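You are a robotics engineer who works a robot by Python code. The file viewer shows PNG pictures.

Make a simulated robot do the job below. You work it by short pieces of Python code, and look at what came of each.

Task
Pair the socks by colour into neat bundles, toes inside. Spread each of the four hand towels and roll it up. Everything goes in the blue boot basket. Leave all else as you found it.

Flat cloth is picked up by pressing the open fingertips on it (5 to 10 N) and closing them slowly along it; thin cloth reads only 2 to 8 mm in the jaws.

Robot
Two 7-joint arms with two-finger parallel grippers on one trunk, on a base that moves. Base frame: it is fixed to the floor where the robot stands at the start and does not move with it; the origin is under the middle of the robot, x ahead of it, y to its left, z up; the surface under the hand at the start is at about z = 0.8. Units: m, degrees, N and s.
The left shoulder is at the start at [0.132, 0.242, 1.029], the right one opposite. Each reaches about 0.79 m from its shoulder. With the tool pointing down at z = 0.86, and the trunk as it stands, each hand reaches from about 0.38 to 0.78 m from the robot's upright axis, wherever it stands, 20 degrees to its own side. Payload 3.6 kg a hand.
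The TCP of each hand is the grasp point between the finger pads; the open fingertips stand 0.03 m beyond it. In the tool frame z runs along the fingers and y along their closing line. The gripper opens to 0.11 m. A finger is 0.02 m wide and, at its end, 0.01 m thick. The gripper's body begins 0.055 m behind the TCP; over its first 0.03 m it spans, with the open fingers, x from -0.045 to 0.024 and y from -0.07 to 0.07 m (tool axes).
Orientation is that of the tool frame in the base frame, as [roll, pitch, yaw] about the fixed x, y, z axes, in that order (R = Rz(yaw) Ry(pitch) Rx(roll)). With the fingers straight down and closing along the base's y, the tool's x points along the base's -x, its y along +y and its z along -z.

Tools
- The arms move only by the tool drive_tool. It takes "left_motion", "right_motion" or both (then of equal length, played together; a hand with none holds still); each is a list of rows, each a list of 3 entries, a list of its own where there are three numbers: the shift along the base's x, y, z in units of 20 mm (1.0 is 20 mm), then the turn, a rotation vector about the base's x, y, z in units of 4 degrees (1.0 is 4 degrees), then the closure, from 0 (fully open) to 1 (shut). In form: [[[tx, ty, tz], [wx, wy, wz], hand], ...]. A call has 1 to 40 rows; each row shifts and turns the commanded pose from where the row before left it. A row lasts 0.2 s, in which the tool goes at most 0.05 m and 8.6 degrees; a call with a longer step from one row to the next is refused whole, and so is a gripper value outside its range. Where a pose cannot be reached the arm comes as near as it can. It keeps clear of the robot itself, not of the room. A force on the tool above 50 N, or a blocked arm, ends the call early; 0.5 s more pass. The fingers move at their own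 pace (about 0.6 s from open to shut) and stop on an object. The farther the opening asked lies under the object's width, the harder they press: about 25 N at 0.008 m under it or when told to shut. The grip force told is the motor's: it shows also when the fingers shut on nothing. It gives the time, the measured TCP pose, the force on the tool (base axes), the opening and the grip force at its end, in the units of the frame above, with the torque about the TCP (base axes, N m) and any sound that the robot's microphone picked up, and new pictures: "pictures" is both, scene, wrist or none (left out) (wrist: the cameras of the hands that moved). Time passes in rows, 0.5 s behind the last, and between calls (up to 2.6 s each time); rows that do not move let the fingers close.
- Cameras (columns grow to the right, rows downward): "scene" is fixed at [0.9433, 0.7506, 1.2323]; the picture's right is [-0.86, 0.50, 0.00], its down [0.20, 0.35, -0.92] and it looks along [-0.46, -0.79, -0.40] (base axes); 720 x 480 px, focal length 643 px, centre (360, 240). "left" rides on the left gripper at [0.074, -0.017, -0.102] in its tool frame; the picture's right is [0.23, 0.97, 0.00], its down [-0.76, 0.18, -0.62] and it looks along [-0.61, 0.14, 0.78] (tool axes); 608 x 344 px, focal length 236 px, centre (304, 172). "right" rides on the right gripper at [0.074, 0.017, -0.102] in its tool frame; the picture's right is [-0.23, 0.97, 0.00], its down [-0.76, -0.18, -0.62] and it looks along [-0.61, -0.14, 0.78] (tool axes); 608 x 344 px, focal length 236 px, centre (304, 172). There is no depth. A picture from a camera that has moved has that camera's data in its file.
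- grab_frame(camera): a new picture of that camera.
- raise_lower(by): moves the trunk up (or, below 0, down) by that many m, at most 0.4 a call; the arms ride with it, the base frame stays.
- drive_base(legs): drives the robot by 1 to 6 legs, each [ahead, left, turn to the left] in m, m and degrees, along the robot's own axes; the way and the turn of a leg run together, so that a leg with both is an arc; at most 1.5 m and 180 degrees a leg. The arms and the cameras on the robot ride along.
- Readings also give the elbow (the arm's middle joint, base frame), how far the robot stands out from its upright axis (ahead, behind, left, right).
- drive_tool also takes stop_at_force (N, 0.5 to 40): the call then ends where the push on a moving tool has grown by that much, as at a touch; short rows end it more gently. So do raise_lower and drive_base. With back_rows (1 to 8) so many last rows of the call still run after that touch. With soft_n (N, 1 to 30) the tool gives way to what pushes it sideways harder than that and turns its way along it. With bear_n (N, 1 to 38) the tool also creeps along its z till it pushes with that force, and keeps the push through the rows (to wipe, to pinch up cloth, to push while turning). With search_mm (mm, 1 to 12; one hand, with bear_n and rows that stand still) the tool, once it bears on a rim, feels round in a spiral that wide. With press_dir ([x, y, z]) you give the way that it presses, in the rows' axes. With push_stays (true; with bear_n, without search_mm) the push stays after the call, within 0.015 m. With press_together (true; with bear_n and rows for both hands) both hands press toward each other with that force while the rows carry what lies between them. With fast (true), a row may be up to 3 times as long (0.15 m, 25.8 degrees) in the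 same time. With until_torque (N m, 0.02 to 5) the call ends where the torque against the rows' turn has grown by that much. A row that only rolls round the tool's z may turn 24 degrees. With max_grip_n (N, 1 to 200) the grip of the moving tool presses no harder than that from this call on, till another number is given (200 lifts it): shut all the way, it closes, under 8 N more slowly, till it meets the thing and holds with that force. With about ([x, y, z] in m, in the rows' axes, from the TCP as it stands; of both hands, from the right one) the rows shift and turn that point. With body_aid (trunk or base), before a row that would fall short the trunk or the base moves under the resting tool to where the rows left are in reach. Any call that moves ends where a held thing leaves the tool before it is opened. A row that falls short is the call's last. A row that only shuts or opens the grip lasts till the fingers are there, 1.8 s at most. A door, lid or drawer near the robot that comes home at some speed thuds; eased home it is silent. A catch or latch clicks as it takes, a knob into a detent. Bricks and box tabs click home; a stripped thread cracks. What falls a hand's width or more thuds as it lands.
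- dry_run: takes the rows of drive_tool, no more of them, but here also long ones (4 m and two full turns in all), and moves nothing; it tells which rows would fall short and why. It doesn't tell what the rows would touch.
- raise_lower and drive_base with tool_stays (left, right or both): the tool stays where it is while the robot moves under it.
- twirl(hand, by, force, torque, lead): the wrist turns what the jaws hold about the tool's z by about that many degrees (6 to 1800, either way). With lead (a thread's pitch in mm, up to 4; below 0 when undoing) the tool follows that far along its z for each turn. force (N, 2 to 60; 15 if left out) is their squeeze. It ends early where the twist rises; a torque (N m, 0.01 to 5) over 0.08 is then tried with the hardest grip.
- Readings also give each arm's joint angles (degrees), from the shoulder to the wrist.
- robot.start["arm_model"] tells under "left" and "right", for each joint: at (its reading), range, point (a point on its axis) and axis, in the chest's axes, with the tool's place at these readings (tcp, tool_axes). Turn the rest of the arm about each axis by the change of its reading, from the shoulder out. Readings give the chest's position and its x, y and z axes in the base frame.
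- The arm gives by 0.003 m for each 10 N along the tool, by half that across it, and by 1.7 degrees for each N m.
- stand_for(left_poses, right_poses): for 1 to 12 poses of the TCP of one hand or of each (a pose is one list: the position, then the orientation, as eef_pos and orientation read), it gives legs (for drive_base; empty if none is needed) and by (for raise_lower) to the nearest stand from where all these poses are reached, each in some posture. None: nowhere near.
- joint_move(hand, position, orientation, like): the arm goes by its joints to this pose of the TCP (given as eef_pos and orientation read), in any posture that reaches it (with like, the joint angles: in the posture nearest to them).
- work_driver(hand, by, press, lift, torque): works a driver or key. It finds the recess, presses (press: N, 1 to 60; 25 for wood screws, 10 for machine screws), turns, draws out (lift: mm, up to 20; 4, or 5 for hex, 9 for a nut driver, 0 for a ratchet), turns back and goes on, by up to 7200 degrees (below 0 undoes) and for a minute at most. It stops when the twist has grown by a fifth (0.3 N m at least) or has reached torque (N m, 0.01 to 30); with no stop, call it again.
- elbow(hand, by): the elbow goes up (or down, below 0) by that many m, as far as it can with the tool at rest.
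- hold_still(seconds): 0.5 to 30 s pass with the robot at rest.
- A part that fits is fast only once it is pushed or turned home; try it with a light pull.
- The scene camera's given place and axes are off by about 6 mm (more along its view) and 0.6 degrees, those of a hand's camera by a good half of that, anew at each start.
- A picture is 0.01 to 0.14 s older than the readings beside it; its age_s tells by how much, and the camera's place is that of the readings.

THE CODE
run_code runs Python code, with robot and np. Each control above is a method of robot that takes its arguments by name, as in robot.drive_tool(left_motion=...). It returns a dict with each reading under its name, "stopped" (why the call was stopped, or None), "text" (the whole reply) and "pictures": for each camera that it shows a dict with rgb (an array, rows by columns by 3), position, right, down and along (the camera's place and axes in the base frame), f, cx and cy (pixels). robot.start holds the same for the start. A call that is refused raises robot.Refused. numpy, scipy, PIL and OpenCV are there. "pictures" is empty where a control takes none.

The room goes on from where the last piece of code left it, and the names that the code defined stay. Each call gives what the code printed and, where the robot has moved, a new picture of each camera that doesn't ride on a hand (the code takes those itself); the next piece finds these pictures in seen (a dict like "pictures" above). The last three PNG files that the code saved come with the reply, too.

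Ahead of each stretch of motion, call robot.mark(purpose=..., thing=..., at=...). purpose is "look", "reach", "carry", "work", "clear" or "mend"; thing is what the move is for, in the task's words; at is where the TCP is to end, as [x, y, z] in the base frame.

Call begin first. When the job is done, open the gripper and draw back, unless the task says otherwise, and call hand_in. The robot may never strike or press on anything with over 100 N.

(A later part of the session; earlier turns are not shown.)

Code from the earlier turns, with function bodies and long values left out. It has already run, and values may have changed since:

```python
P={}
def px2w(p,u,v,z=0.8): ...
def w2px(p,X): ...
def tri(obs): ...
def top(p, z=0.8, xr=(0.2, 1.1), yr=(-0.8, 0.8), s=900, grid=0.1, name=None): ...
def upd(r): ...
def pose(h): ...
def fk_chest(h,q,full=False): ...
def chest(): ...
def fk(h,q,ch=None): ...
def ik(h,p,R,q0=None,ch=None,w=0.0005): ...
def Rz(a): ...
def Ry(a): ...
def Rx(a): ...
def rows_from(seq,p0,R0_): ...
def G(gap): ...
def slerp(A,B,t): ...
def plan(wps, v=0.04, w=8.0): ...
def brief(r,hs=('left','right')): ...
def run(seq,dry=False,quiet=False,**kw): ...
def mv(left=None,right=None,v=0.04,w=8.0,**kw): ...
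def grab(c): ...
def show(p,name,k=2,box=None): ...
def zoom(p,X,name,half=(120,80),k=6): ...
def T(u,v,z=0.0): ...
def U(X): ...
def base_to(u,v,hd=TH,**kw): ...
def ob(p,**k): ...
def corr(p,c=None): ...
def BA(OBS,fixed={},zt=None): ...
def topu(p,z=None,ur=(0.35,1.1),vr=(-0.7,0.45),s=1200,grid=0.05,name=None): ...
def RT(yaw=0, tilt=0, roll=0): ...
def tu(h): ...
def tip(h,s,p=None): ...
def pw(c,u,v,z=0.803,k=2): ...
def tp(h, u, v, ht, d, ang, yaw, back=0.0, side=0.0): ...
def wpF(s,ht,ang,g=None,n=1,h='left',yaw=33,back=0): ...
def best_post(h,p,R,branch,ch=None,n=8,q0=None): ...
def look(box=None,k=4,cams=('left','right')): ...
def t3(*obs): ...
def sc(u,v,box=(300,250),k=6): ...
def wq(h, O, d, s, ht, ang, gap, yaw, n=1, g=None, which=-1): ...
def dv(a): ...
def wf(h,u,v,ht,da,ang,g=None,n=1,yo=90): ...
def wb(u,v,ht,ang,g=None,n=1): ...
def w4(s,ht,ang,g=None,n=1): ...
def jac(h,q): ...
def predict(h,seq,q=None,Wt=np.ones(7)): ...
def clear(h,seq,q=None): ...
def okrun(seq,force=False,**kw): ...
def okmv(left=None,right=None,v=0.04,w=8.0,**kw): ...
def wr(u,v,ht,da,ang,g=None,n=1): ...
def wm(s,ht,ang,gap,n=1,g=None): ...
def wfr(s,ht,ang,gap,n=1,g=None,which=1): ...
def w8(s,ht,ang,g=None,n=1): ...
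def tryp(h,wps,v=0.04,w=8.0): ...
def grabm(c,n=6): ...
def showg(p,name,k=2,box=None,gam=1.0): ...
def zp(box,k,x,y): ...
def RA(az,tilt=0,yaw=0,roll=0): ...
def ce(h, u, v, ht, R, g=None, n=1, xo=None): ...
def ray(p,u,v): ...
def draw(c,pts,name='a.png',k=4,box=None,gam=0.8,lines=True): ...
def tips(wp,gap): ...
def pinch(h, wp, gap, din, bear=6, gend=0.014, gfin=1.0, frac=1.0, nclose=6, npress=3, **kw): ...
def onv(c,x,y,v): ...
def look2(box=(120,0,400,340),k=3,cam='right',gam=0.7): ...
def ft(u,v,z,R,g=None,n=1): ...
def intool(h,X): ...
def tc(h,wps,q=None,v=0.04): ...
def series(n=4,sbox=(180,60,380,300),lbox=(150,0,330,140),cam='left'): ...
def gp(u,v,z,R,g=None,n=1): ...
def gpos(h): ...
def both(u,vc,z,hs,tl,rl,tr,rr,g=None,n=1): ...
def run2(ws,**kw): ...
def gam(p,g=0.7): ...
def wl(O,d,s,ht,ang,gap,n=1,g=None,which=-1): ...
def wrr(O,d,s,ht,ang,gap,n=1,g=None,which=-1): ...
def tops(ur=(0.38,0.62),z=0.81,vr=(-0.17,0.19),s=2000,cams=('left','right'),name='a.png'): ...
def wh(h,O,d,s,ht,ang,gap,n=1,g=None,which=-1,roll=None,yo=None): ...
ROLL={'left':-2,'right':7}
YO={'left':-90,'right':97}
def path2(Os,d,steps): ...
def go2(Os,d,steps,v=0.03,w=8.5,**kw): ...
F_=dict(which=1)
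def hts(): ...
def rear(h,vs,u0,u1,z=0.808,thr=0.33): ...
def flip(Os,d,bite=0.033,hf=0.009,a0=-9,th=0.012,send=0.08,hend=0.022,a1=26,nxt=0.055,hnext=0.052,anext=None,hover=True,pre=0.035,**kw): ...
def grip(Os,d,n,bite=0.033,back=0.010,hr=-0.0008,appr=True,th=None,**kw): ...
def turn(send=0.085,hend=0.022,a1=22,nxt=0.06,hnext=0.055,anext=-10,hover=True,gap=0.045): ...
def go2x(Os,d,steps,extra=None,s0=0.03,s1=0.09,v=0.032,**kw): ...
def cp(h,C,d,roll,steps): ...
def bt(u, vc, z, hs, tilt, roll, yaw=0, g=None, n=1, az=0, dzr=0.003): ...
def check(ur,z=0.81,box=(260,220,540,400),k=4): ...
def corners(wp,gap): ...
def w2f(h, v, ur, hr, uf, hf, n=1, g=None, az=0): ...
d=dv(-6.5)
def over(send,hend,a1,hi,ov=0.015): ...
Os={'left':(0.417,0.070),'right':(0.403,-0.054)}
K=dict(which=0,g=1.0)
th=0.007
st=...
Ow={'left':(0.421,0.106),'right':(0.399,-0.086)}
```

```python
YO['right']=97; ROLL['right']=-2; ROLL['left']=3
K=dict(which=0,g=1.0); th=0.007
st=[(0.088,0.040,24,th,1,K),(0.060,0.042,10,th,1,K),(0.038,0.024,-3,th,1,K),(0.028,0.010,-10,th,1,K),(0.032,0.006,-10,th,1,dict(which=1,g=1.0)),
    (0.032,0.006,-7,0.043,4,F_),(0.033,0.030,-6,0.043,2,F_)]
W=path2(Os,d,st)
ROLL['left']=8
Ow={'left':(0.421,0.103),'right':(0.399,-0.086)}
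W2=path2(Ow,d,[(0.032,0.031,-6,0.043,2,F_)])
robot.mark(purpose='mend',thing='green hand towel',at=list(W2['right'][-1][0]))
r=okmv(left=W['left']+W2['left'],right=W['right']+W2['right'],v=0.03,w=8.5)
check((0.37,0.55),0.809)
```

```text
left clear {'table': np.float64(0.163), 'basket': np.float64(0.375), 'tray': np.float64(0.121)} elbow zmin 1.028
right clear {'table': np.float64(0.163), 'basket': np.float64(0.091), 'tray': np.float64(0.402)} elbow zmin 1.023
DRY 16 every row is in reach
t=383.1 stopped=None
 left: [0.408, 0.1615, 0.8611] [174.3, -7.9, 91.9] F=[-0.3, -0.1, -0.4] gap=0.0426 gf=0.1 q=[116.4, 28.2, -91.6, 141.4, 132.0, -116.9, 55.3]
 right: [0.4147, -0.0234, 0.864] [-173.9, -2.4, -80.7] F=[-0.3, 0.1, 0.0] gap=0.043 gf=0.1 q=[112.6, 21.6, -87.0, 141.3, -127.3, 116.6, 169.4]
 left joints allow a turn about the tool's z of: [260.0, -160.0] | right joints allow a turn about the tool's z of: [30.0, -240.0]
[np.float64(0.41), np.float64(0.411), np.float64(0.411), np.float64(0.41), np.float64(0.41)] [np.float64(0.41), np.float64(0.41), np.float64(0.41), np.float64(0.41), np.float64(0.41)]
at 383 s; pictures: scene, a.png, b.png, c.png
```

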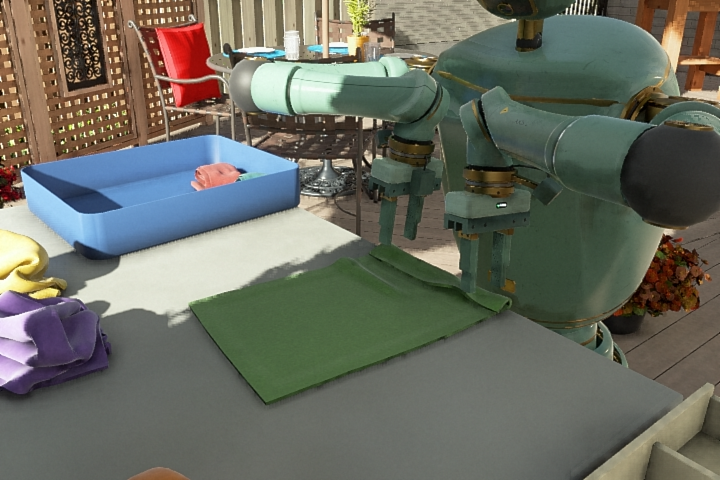

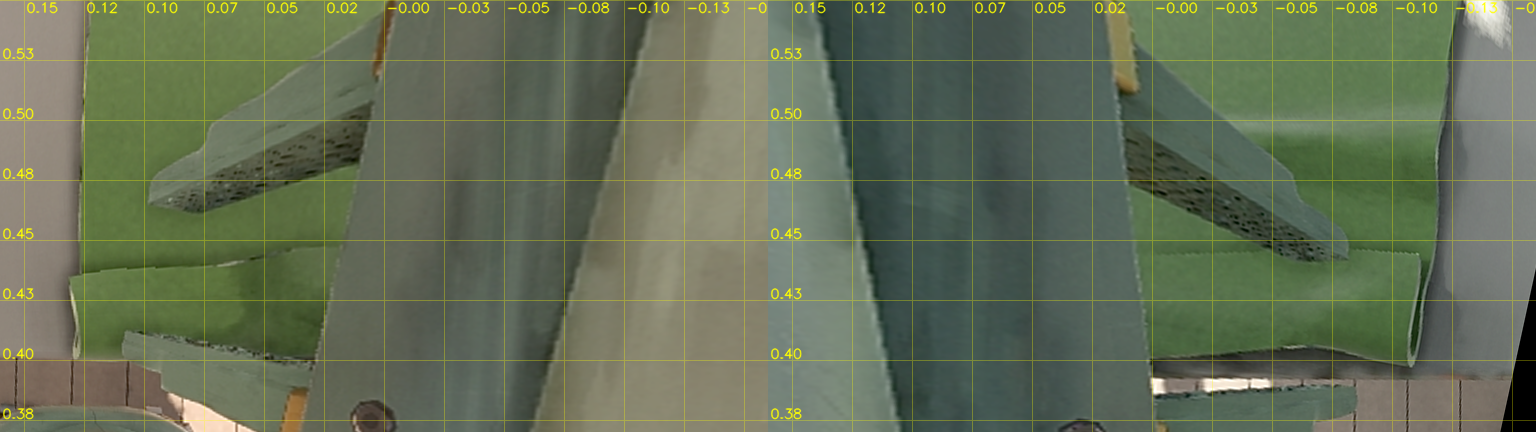

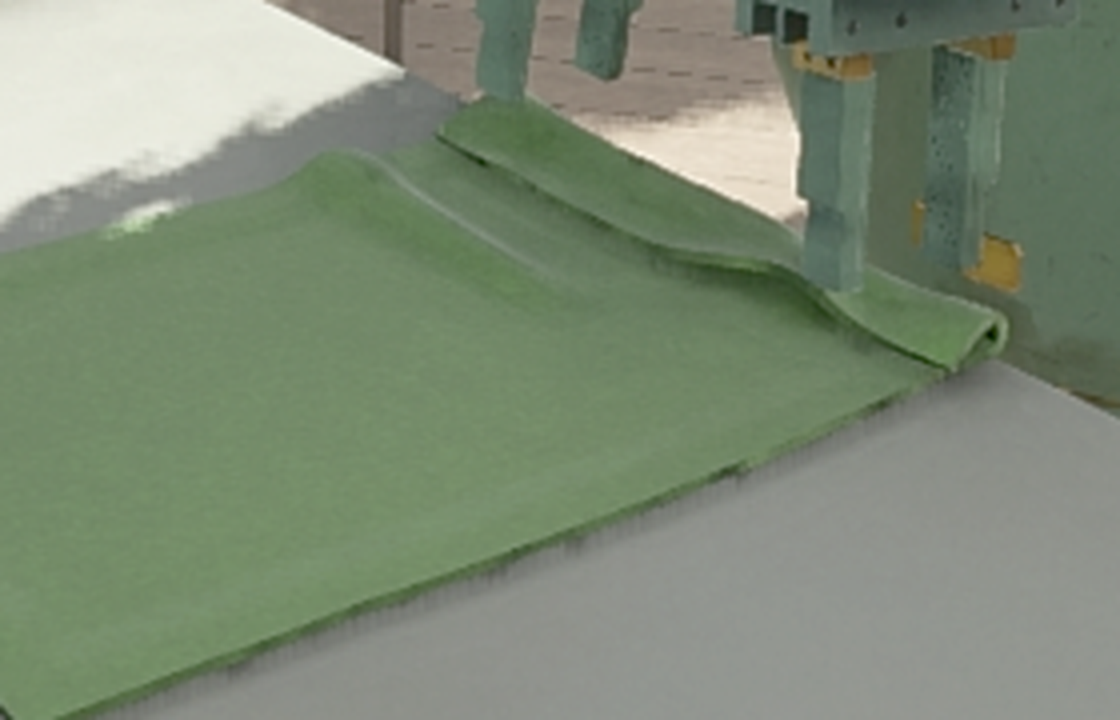

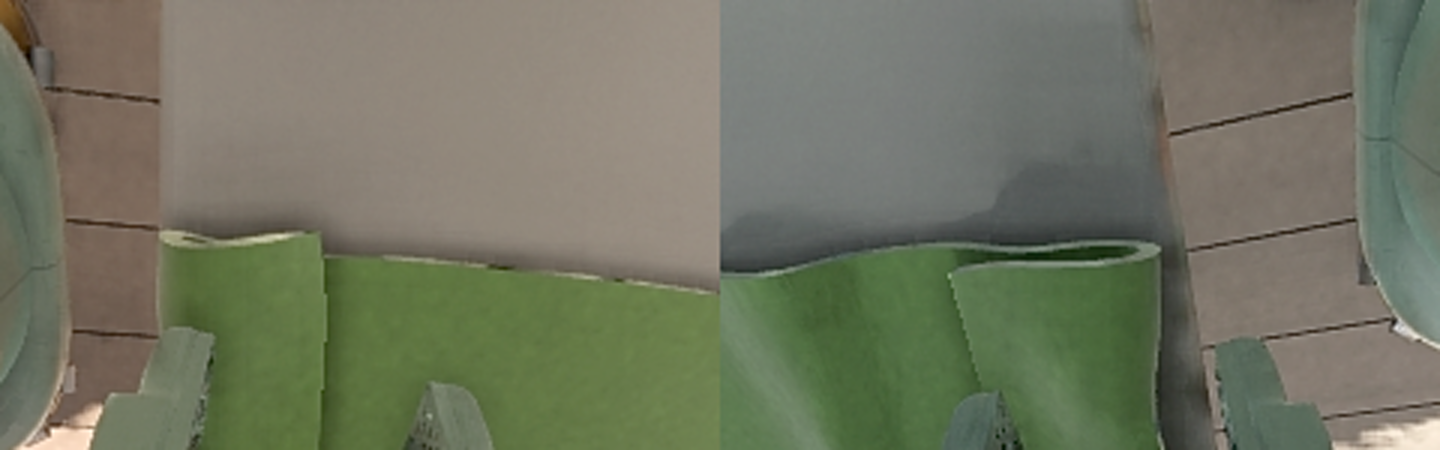

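```python
d=dv(-3)
Ow={'left':(0.400,0.103),'right':(0.400,-0.086)}
for v,ro in ((0.103,10),(0.103,14),(0.103,18),(0.098,14)):
    ROLL['left']=ro; Ow['left']=(0.400,v)
    W=path2(Ow,d,[(0.028,0.032,-6,0.04,1,F_),(0.028,0.005,-6,0.04,1,F_),(0.028,0.005,-10,0.012,1,F_),(0.05,0.035,8,0.012,1,F_),(0.085,0.02,26,0.012,1,F_)])
    print(v,ro); tc('left',W['left'][:2]); tc('left',W['left'][:3]); tc('left',W['left'])
    print(U(W['left'][1][0]-0.07*W['left'][1][1].apply([0,0,1])),U(W['right'][1][0]-0.07*W['right'][1][1].apply([0,0,1])))
```

```text
0.103 10
{'table': 0.162, 'basket': 0.4, 'tray': 0.147} ez 1.059 q [ 115.   24.  -97.  144.  128. -115.   65.] err 0.0
{'table': 0.161, 'basket': 0.399, 'tray': 0.147} ez 1.059 q [ 116.   23.  -98.  144.  125. -117.   66.] err 0.0011
{'table': 0.16, 'basket': 0.393, 'tray': 0.13} ez 1.044 q [ 112.   26.  -96.  106.  159. -124.   34.] err 0.0011
[0.3967561  0.08587661 0.90341355] [ 0.39784158 -0.08241129  0.90661513]
0.103 14
{'table': 0.159, 'basket': 0.385, 'tray': 0.162} ez 1.07 q [ 117.   20.  -99.  142.  131. -116.   67.] err 0.0
{'table': 0.158, 'basket': 0.385, 'tray': 0.162} ez 1.07 q [ 118.   20. -100.  142.  128. -118.   67.] err 0.0
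{'table': 0.158, 'basket': 0.38, 'tray': 0.142} ez 1.053 q [ 114.   23.  -99.  105.  161. -125.   37.] err 0.0
[0.39640074 0.07909595 0.90258476] [ 0.39784158 -0.08241129  0.90661513]
0.103 18
{'table': 0.156, 'basket': 0.37, 'tray': 0.168} ez 1.081 q [ 120.   16. -101.  140.  134. -117.   68.] err 0.0
{'table': 0.155, 'basket': 0.37, 'tray': 0.168} ez 1.081 q [ 120.   16. -102.  140.  131. -118.   68.] err 0.0
{'table': 0.154, 'basket': 0.366, 'tray': 0.155} ez 1.062 q [ 116.   20. -101.  104.  163. -127.   39.] err 0.0
[0.39605152 0.07243234 0.90127524] [ 0.39784158 -0.08241129  0.90661513]
0.098 14
{'table': 0.159, 'basket': 0.38, 'tray': 0.164} ez 1.071 q [ 118.   19.  -99.  141.  131. -116.   67.] err 0.0
{'table': 0.158, 'basket': 0.38, 'tray': 0.164} ez 1.071 q [ 118.   19. -100.  141.  128. -118.   68.] err 0.0
{'table': 0.158, 'basket': 0.375, 'tray': 0.143} ez 1.053 q [ 114.   22.  -98.  104.  161. -125.   37.] err 0.0
[0.39640074 0.07409595 0.90258476] [ 0.39784158 -0.08241129  0.90661513]
at 383 s; pictures: none, as the robot has not moved
```

```python
ROLL['left']=11; Ow['left']=(0.400,0.104)
W={}
for h,b in (('left',0.028),('right',0.030)):
    st=grip(Ow,d,2,bite=b,back=0.011,hr=-0.0005 if h=='left' else 0.0005,appr=True,th=0.008)
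    W.update(path2({h:Ow[h]},d,st))
robot.mark(purpose='work',thing='green hand towel',at=list(W['right'][-1][0]))
r=okmv(left=W['left'],right=W['right'],v=0.03,w=8.5)
hts()
check((0.37,0.55),0.809)
```

```text
left clear {'table': np.float64(0.157), 'basket': np.float64(0.392), 'tray': np.float64(0.151)} elbow zmin 1.062
right clear {'table': np.float64(0.163), 'basket': np.float64(0.1), 'tray': np.float64(0.432)} elbow zmin 1.033
DRY 9 every row is in reach
t=385.3 stopped=None
 left: [0.3958, 0.1563, 0.8352] [169.7, -11.3, 95.9] F=[-0.9, -0.4, 2.6] gap=0.0073 gf=5.8 q=[117.7, 21.5, -99.4, 143.7, 125.2, -115.9, 66.9]
 right: [0.4283, -0.0225, 0.8375] [-169.7, -3.4, -77.9] F=[-1.4, -0.1, 3.1] gap=0.0084 gf=5.9 q=[112.2, 21.3, -93.7, 141.6, -135.2, 114.4, 168.2]
 left joints allow a turn about the tool's z of: [230.0, -70.0] | right joints allow a turn about the tool's z of: [30.0, -240.0]
left rear [0.4168 0.1012 0.0046] front [0.4239 0.1006 0.0059]
right rear [ 0.4215 -0.088   0.0033] front [ 0.4297 -0.0874  0.0048]
[np.float64(0.4195), np.float64(0.4415), np.float64(0.447), np.float64(0.426), np.float64(0.46)] [np.float64(0.4185), np.float64(0.421), np.float64(0.4225), np.float64(0.4235), np.float64(0.457)]
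at 385 s; pictures: scene, a.png, b.png, c.png
```

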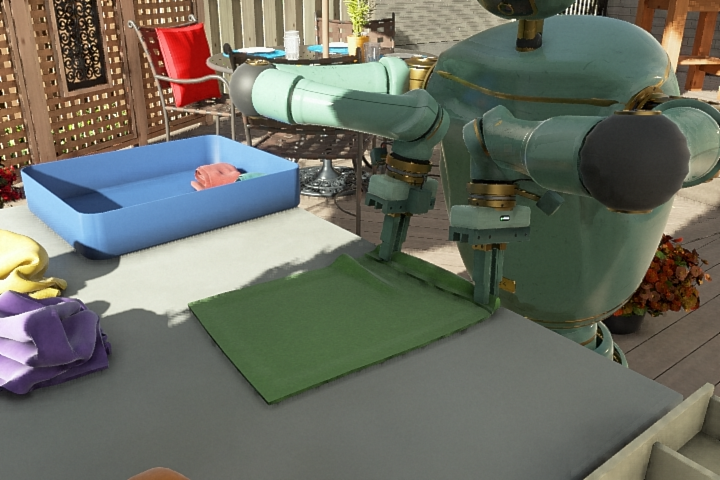

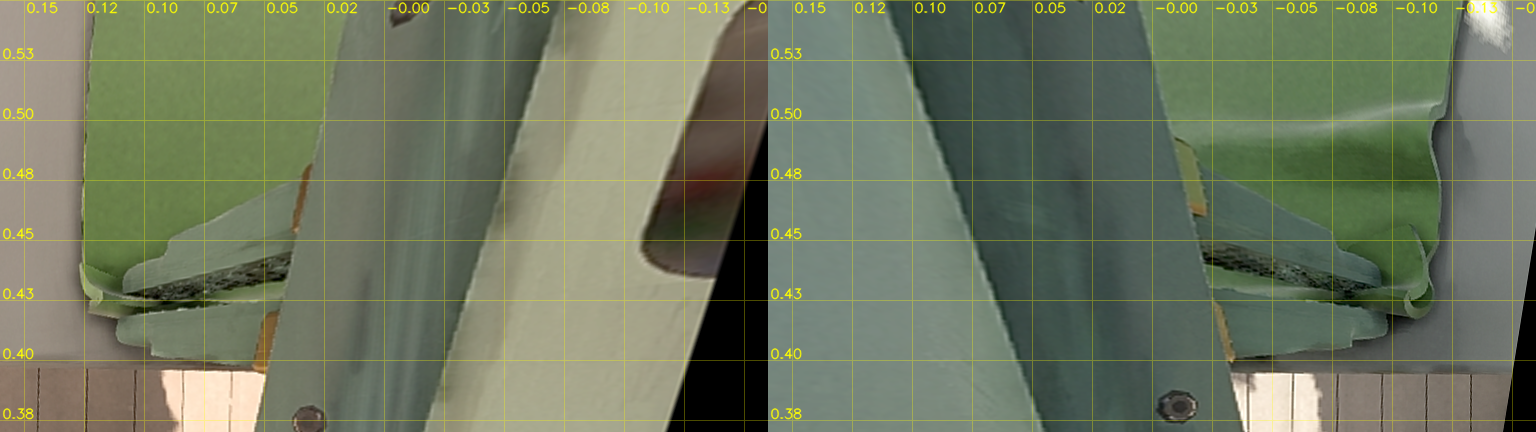

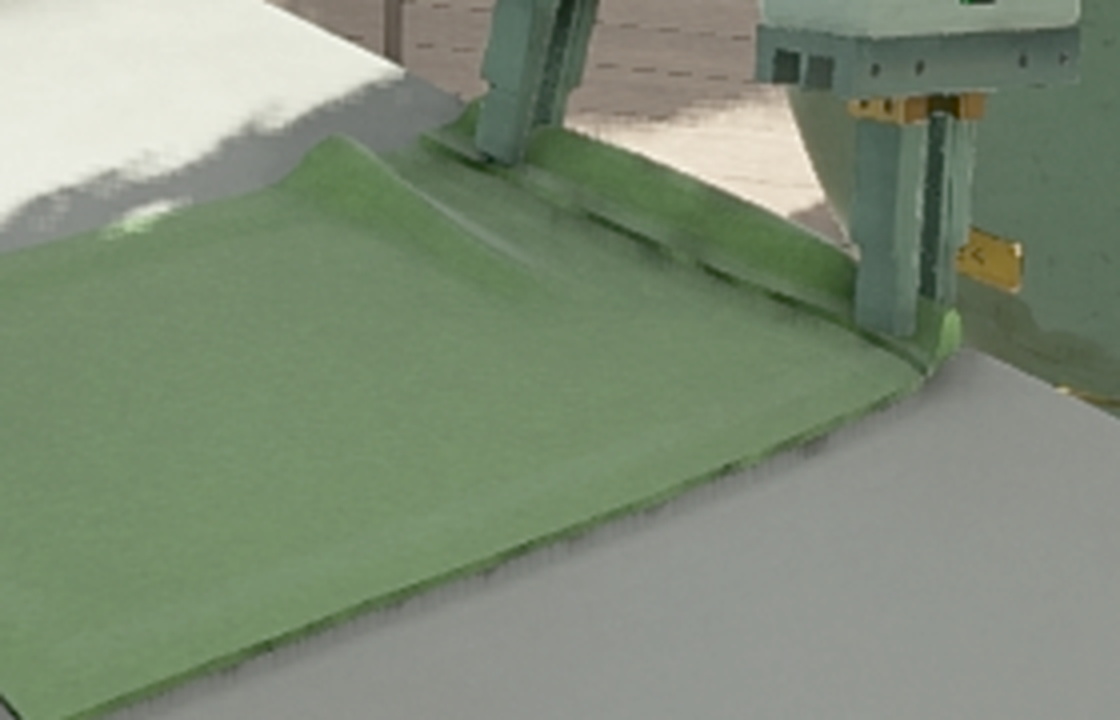

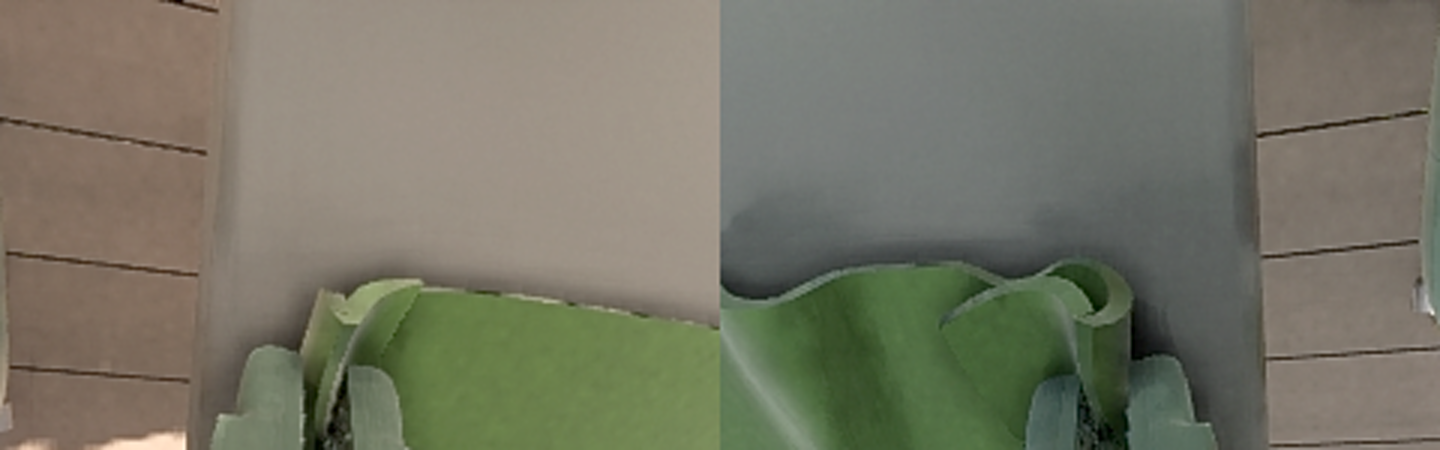

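```python
K=dict(which=0,g=1.0-0.001/0.11); th=0.007
def stp(h,O,S): return [wh(h,O,d,s,ht,a,th,n,K['g'],0,roll=ro,yo=yo) for s,ht,a,ro,yo,n in S]
L=stp('left',(0.400,0.103),[(0.022,0.011,-9,11,-90,2),(0.028,0.028,-4,10,-90,1),(0.050,0.043,8,8,-90,1),(0.078,0.038,18,6,-90,1),(0.092,0.024,25,4,-90,1),(0.084,0.016,28,3,-90,1),(0.075,0.014,30,3,-90,1)])
Rr=stp('right',(0.400,-0.086),[(0.011,0.011,-9,-2,97,2),(0.018,0.028,-4,-2,96,1),(0.040,0.043,8,-2,94,1),(0.069,0.038,18,-2,92,1),(0.084,0.024,25,-2,91,1),(0.076,0.016,28,-2,90,1),(0.067,0.014,30,-2,90,1)])
r=okmv(left=L,right=Rr,v=0.03,w=8.5)
hts()
check((0.40,0.58),0.809)
```

```text
left clear {'table': np.float64(0.146), 'basket': np.float64(0.396), 'tray': np.float64(0.104)} elbow zmin 1.022
right clear {'table': np.float64(0.149), 'basket': np.float64(0.074), 'tray': np.float64(0.433)} elbow zmin 1.009
DRY 10 every row is in reach
t=387.8 stopped=None
 left: [0.4706, 0.1698, 0.8409] [-150.4, -2.9, 95.6] F=[-0.3, -0.1, 0.0] gap=0.0063 gf=3.6 q=[107.7, 29.7, -92.8, 106.6, 157.5, -120.7, 27.5]
 right: [0.4905, -0.0162, 0.844] [150.2, -2.0, -84.2] F=[-0.7, 0.8, -0.5] gap=0.0044 gf=25.3 q=[104.5, 26.1, -88.6, 105.7, -104.2, 118.6, 134.2]
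 left joints allow a turn about the tool's z of: [220.0, -170.0] | right joints allow a turn about the tool's z of: [40.0, -300.0]
left rear [0.4732 0.0997 0.0154] front [0.4787 0.0995 0.0123]
right rear [ 0.4657 -0.0894  0.0151] front [ 0.4695 -0.0897  0.0129]
[np.float64(0.443), np.float64(0.4455), np.float64(0.449), np.float64(0.445), np.float64(0.443)] [np.float64(0.4295), np.float64(0.427), np.float64(0.428), np.float64(0.4305), np.float64(0.4345)]
at 388 s; pictures: scene, a.png, b.png, c.png
```

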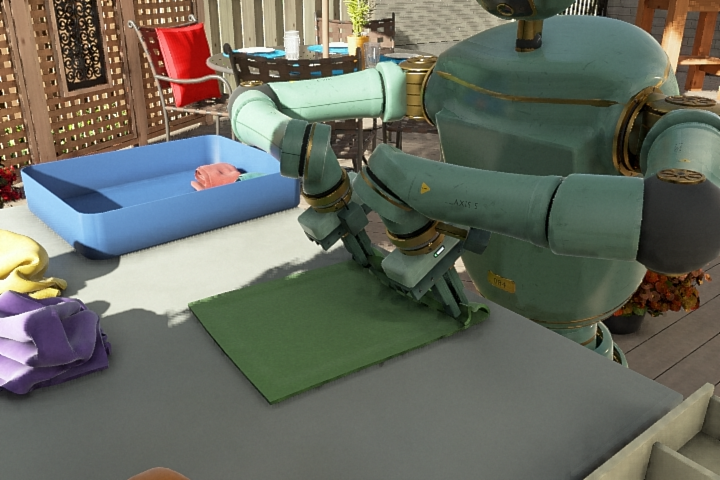

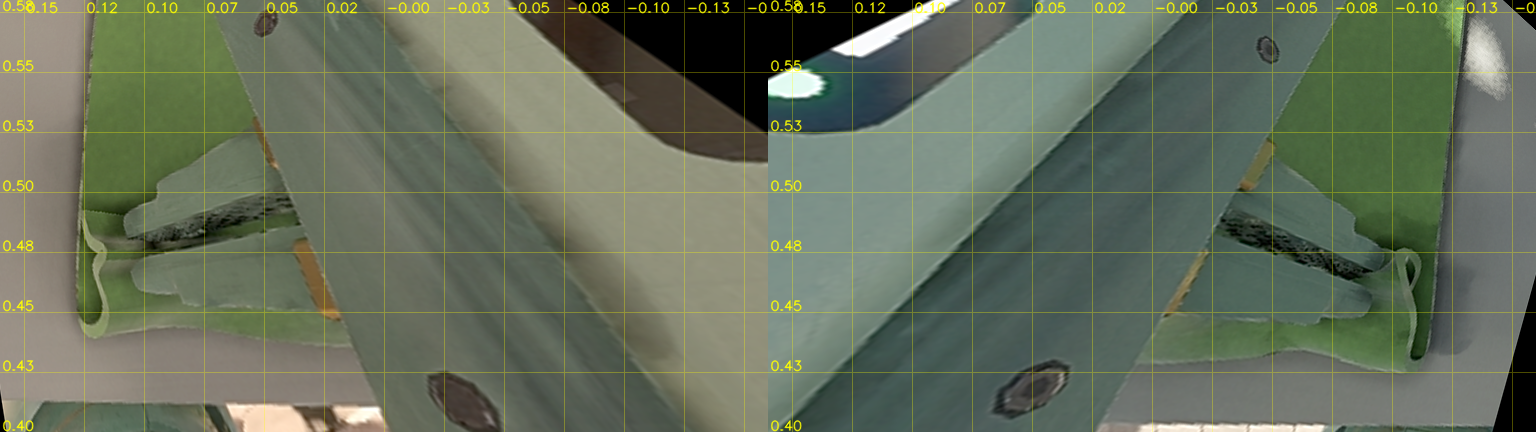

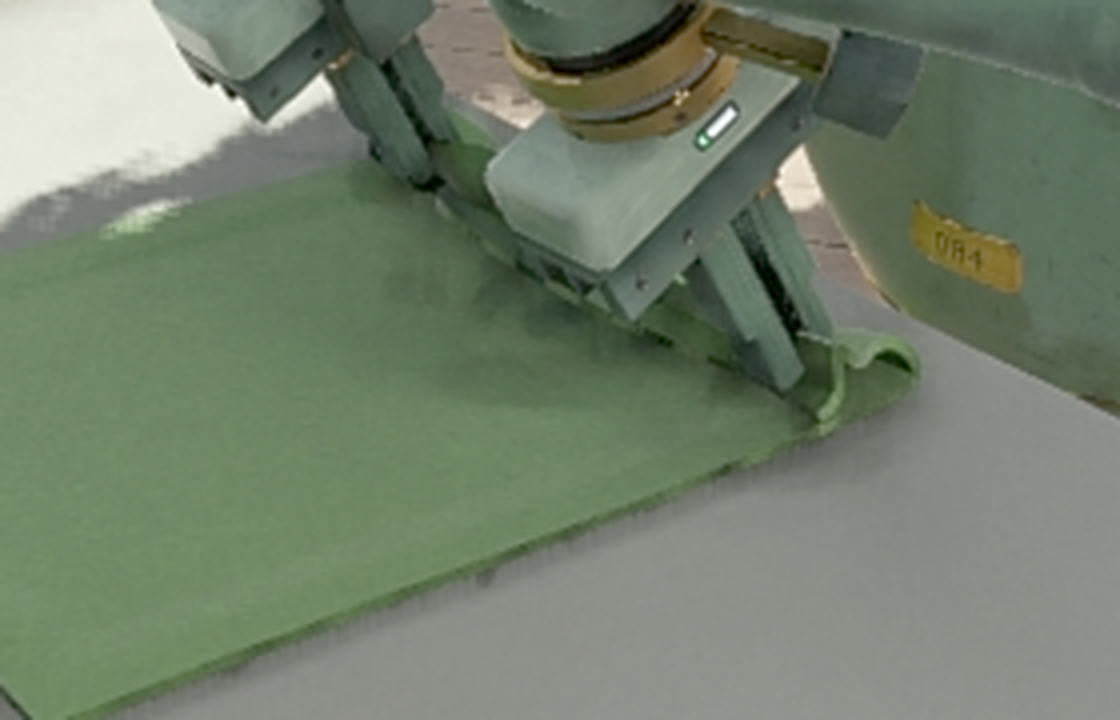

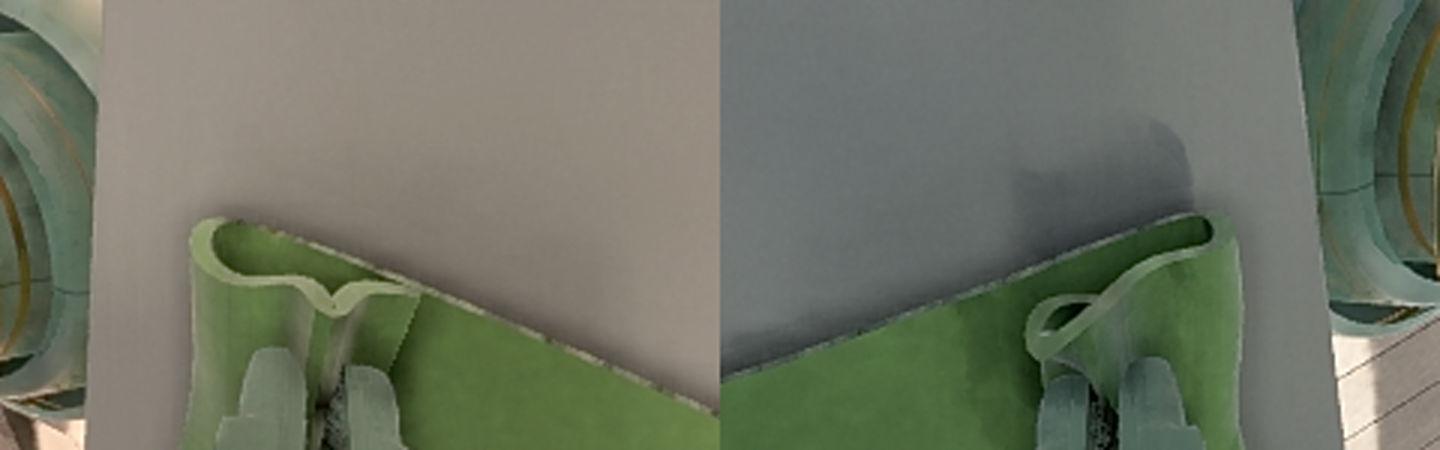

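```python
L=stp('left',(0.400,0.103),[(0.066,0.030,32,3,-90,1),(0.050,0.032,34,3,-90,1),(0.052,0.019,34,3,-90,1),(0.062,0.013,34,3,-90,1),(0.076,0.011,34,3,-90,2)])
Rr=stp('right',(0.400,-0.086),[(0.058,0.030,32,-2,90,1),(0.042,0.032,33,-2,90,1),(0.044,0.019,33,-2,90,1),(0.054,0.013,33,-2,90,1),(0.068,0.011,33,-2,90,2)])
robot.mark(purpose='mend',thing='green hand towel',at=list(Rr[-1][0]))
r=okmv(left=L,right=Rr,v=0.03,w=8.5)
hts()
check((0.40,0.58),0.809)
```

```text
left clear {'table': np.float64(0.135), 'basket': np.float64(0.409), 'tray': np.float64(0.101)} elbow zmin 1.018
right clear {'table': np.float64(0.14), 'basket': np.float64(0.065), 'tray': np.float64(0.434)} elbow zmin 1.0
DRY 6 every row is in reach
t=389.3 stopped=None
 left: [0.4723, 0.1694, 0.8368] [-145.8, -3.1, 95.4] F=[-0.7, 0.1, 0.1] gap=0.0065 gf=3.8 q=[106.9, 28.4, -93.9, 102.7, 161.9, -123.0, 26.6]
 right: [0.492, -0.016, 0.8405] [146.5, -2.1, -84.4] F=[-2.6, -0.1, 2.5] gap=0.0046 gf=25.0 q=[103.8, 25.6, -89.2, 102.8, -102.4, 119.7, 131.7]
 left joints allow a turn about the tool's z of: [210.0, -160.0] | right joints allow a turn about the tool's z of: [40.0, -300.0]
left rear [0.4729 0.0992 0.0128] front [0.4782 0.0991 0.0092]
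right rear [ 0.4656 -0.0893  0.0128] front [ 0.4694 -0.0896  0.0102]
[np.float64(0.4445), np.float64(0.4455), np.float64(0.4455), np.float64(0.4455), np.float64(0.445)] [np.float64(0.437), np.float64(0.4295), np.float64(0.4295), np.float64(0.432), np.float64(0.4335)]
at 389 s; pictures: scene, a.png, b.png, c.png
```

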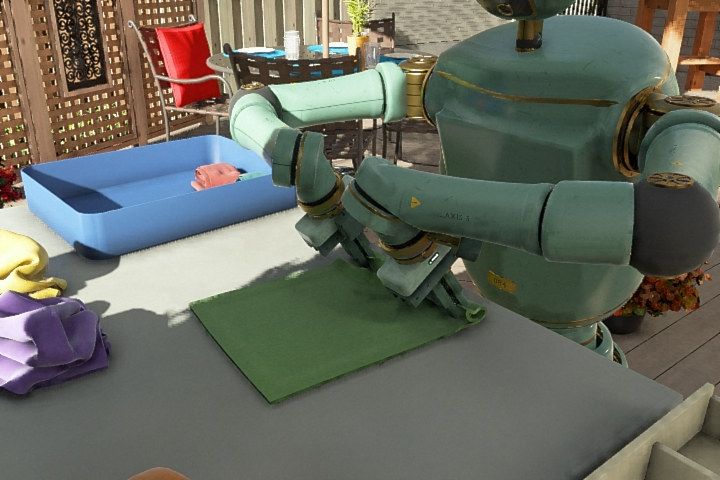

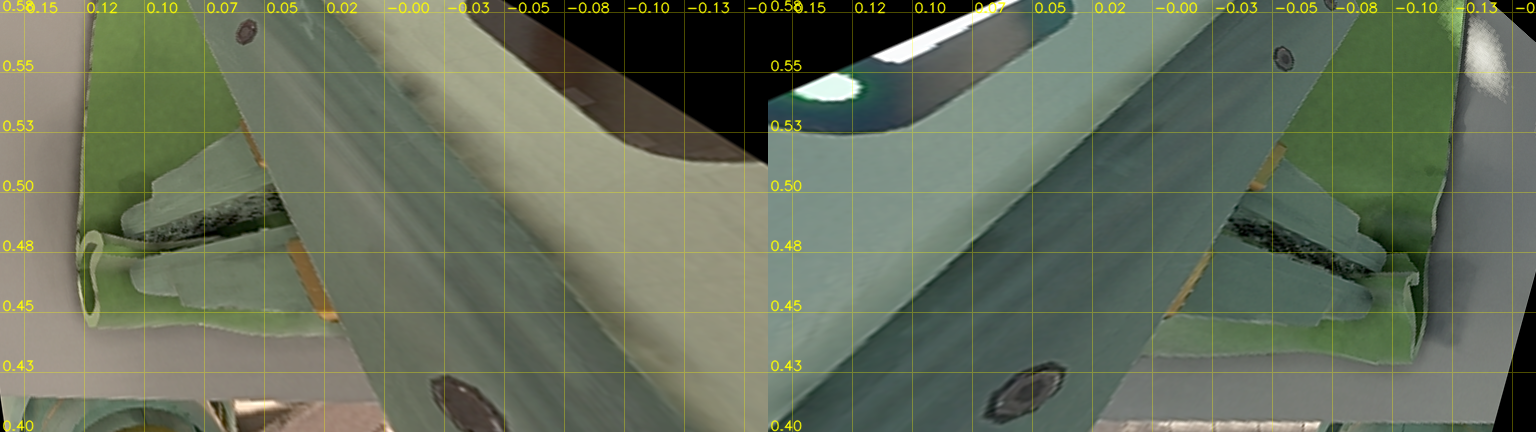

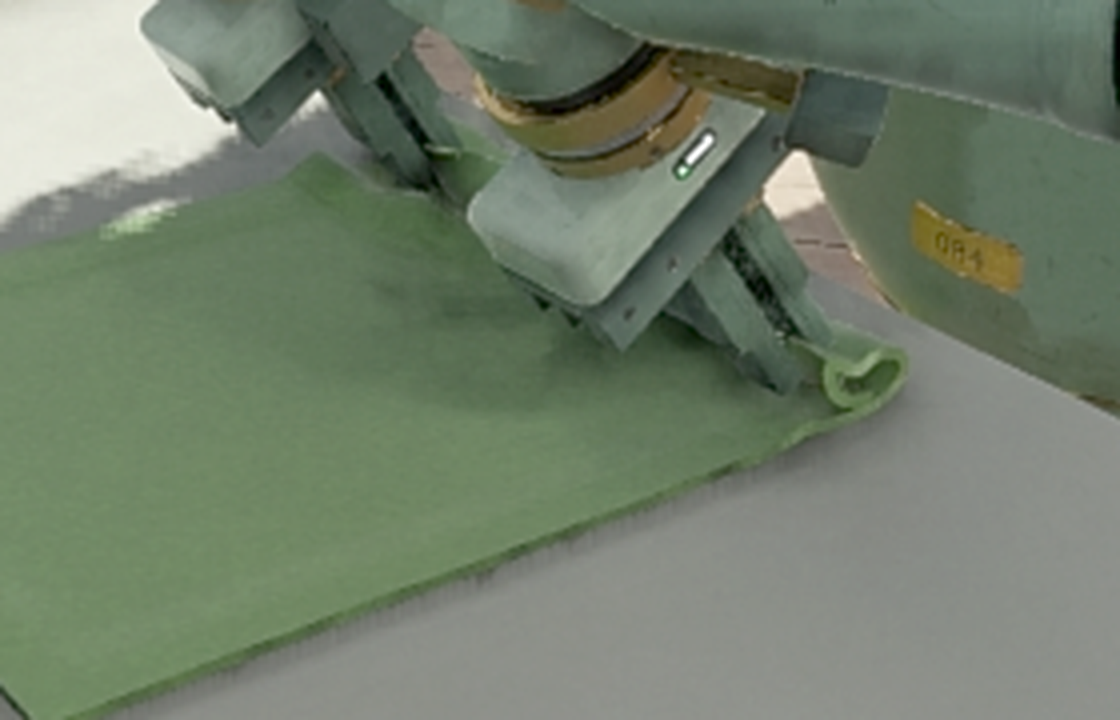

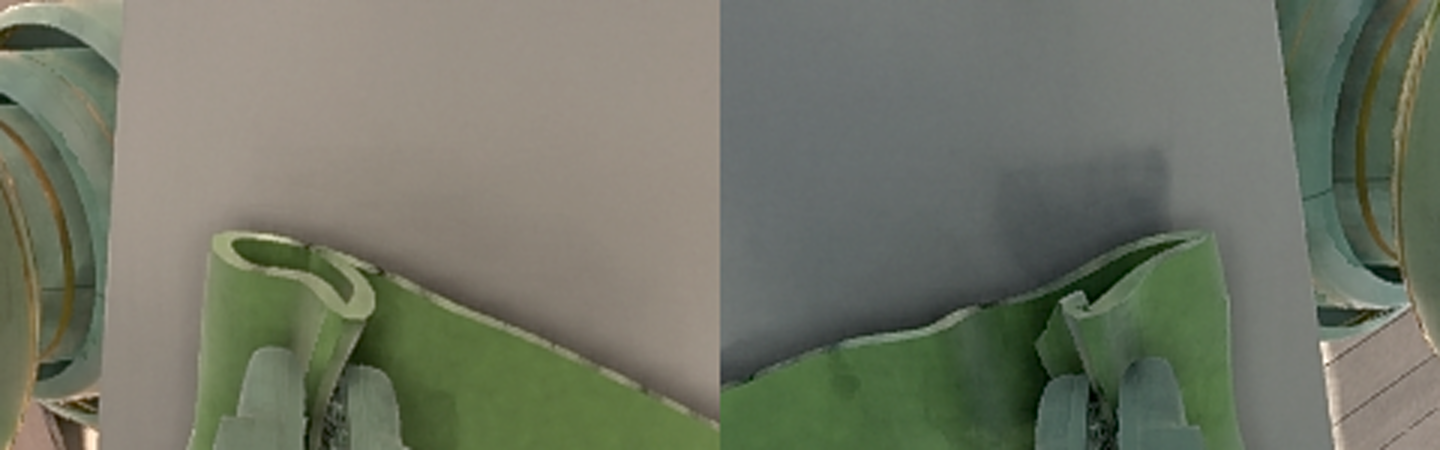

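```python
def stq(h,O,S): return [wh(h,(O[0],O[1]+dvv),d,s,ht,a,th,n,K['g'],0,roll=ro,yo=yo) for s,ht,a,ro,yo,n,dvv in S]
Rr=stq('right',(0.400,-0.086),[(0.056,0.028,33,-2,90,1,0.003),(0.034,0.034,33,-2,90,1,0.007),(0.046,0.026,34,-2,90,1,0.004),(0.059,0.020,35,-2,90,1,0.002),(0.070,0.0155,35,-2,90,1,0.001)])
r=okmv(right=Rr,v=0.03,w=8.5)
hts()
check((0.40,0.58),0.809)
```

```text
right clear {'table': np.float64(0.14), 'basket': np.float64(0.068), 'tray': np.float64(0.433)} elbow zmin 1.003
DRY 5 every row is in reach
t=390.7 stopped=None
 right: [0.4953, -0.015, 0.8437] [145.3, -1.9, -84.3] F=[-2.1, 0.3, -0.2] gap=0.0046 gf=25.0 q=[104.1, 25.2, -89.4, 101.3, -101.5, 120.6, 130.1]
 right joints allow a turn about the tool's z of: [40.0, -300.0]
left rear [0.4736 0.0993 0.0133] front [0.479  0.0992 0.0097]
right rear [ 0.4685 -0.0887  0.0164] front [ 0.4723 -0.089   0.0137]
[np.float64(0.446), np.float64(0.4465), np.float64(0.447), np.float64(0.447), np.float64(0.446)] [np.float64(0.448), np.float64(0.4315), np.float64(0.4325), np.float64(0.4395), np.float64(0.44)]
at 391 s; pictures: scene, a.png, b.png, c.png
```

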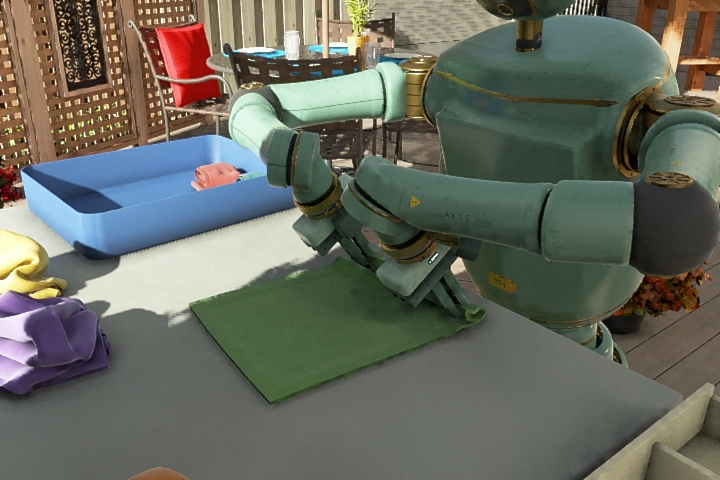

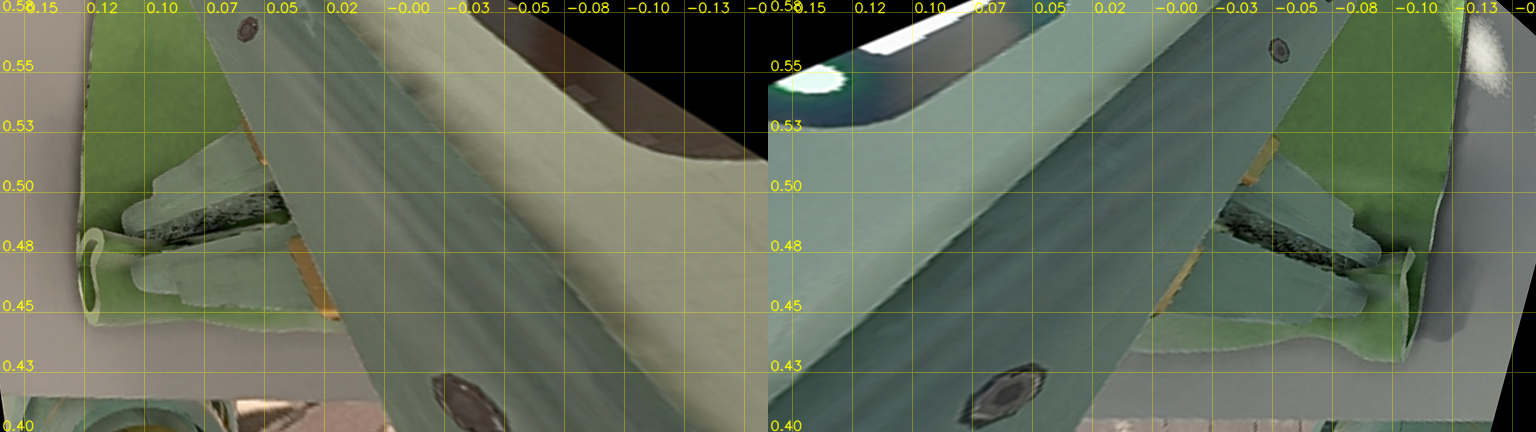

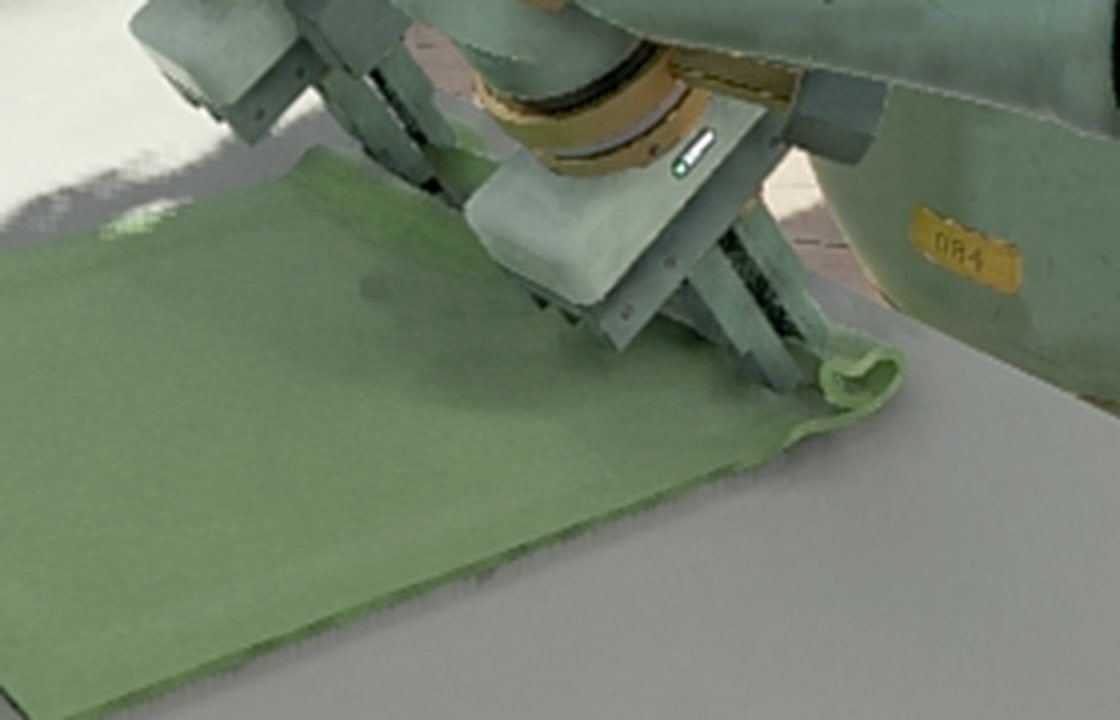

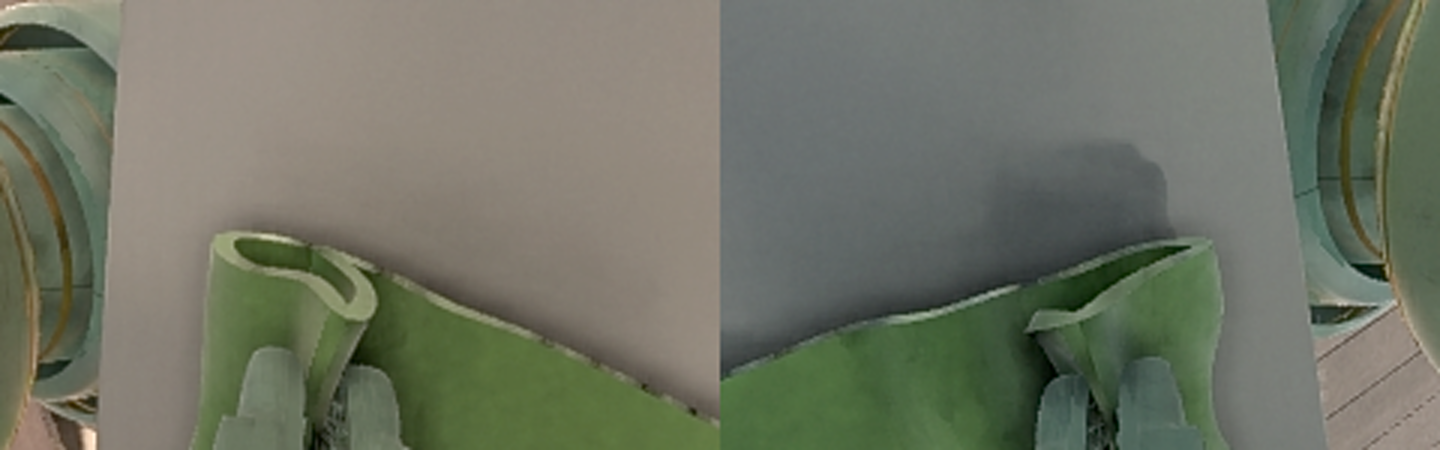

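```python
for c in ['scene','left','right']: P[c]=grabm(c,10)
showg(P['right'],'a.png',10,(240,60,360,170),0.55)
showg(P['scene'],'c.png',9,(320,230,490,345),0.6)
print(intool('right',(0.47,-0.11,0.81)))
```

```text
[ 0.0208 -0.0061  0.0376]
at 391 s; pictures: a.png, c.png
```

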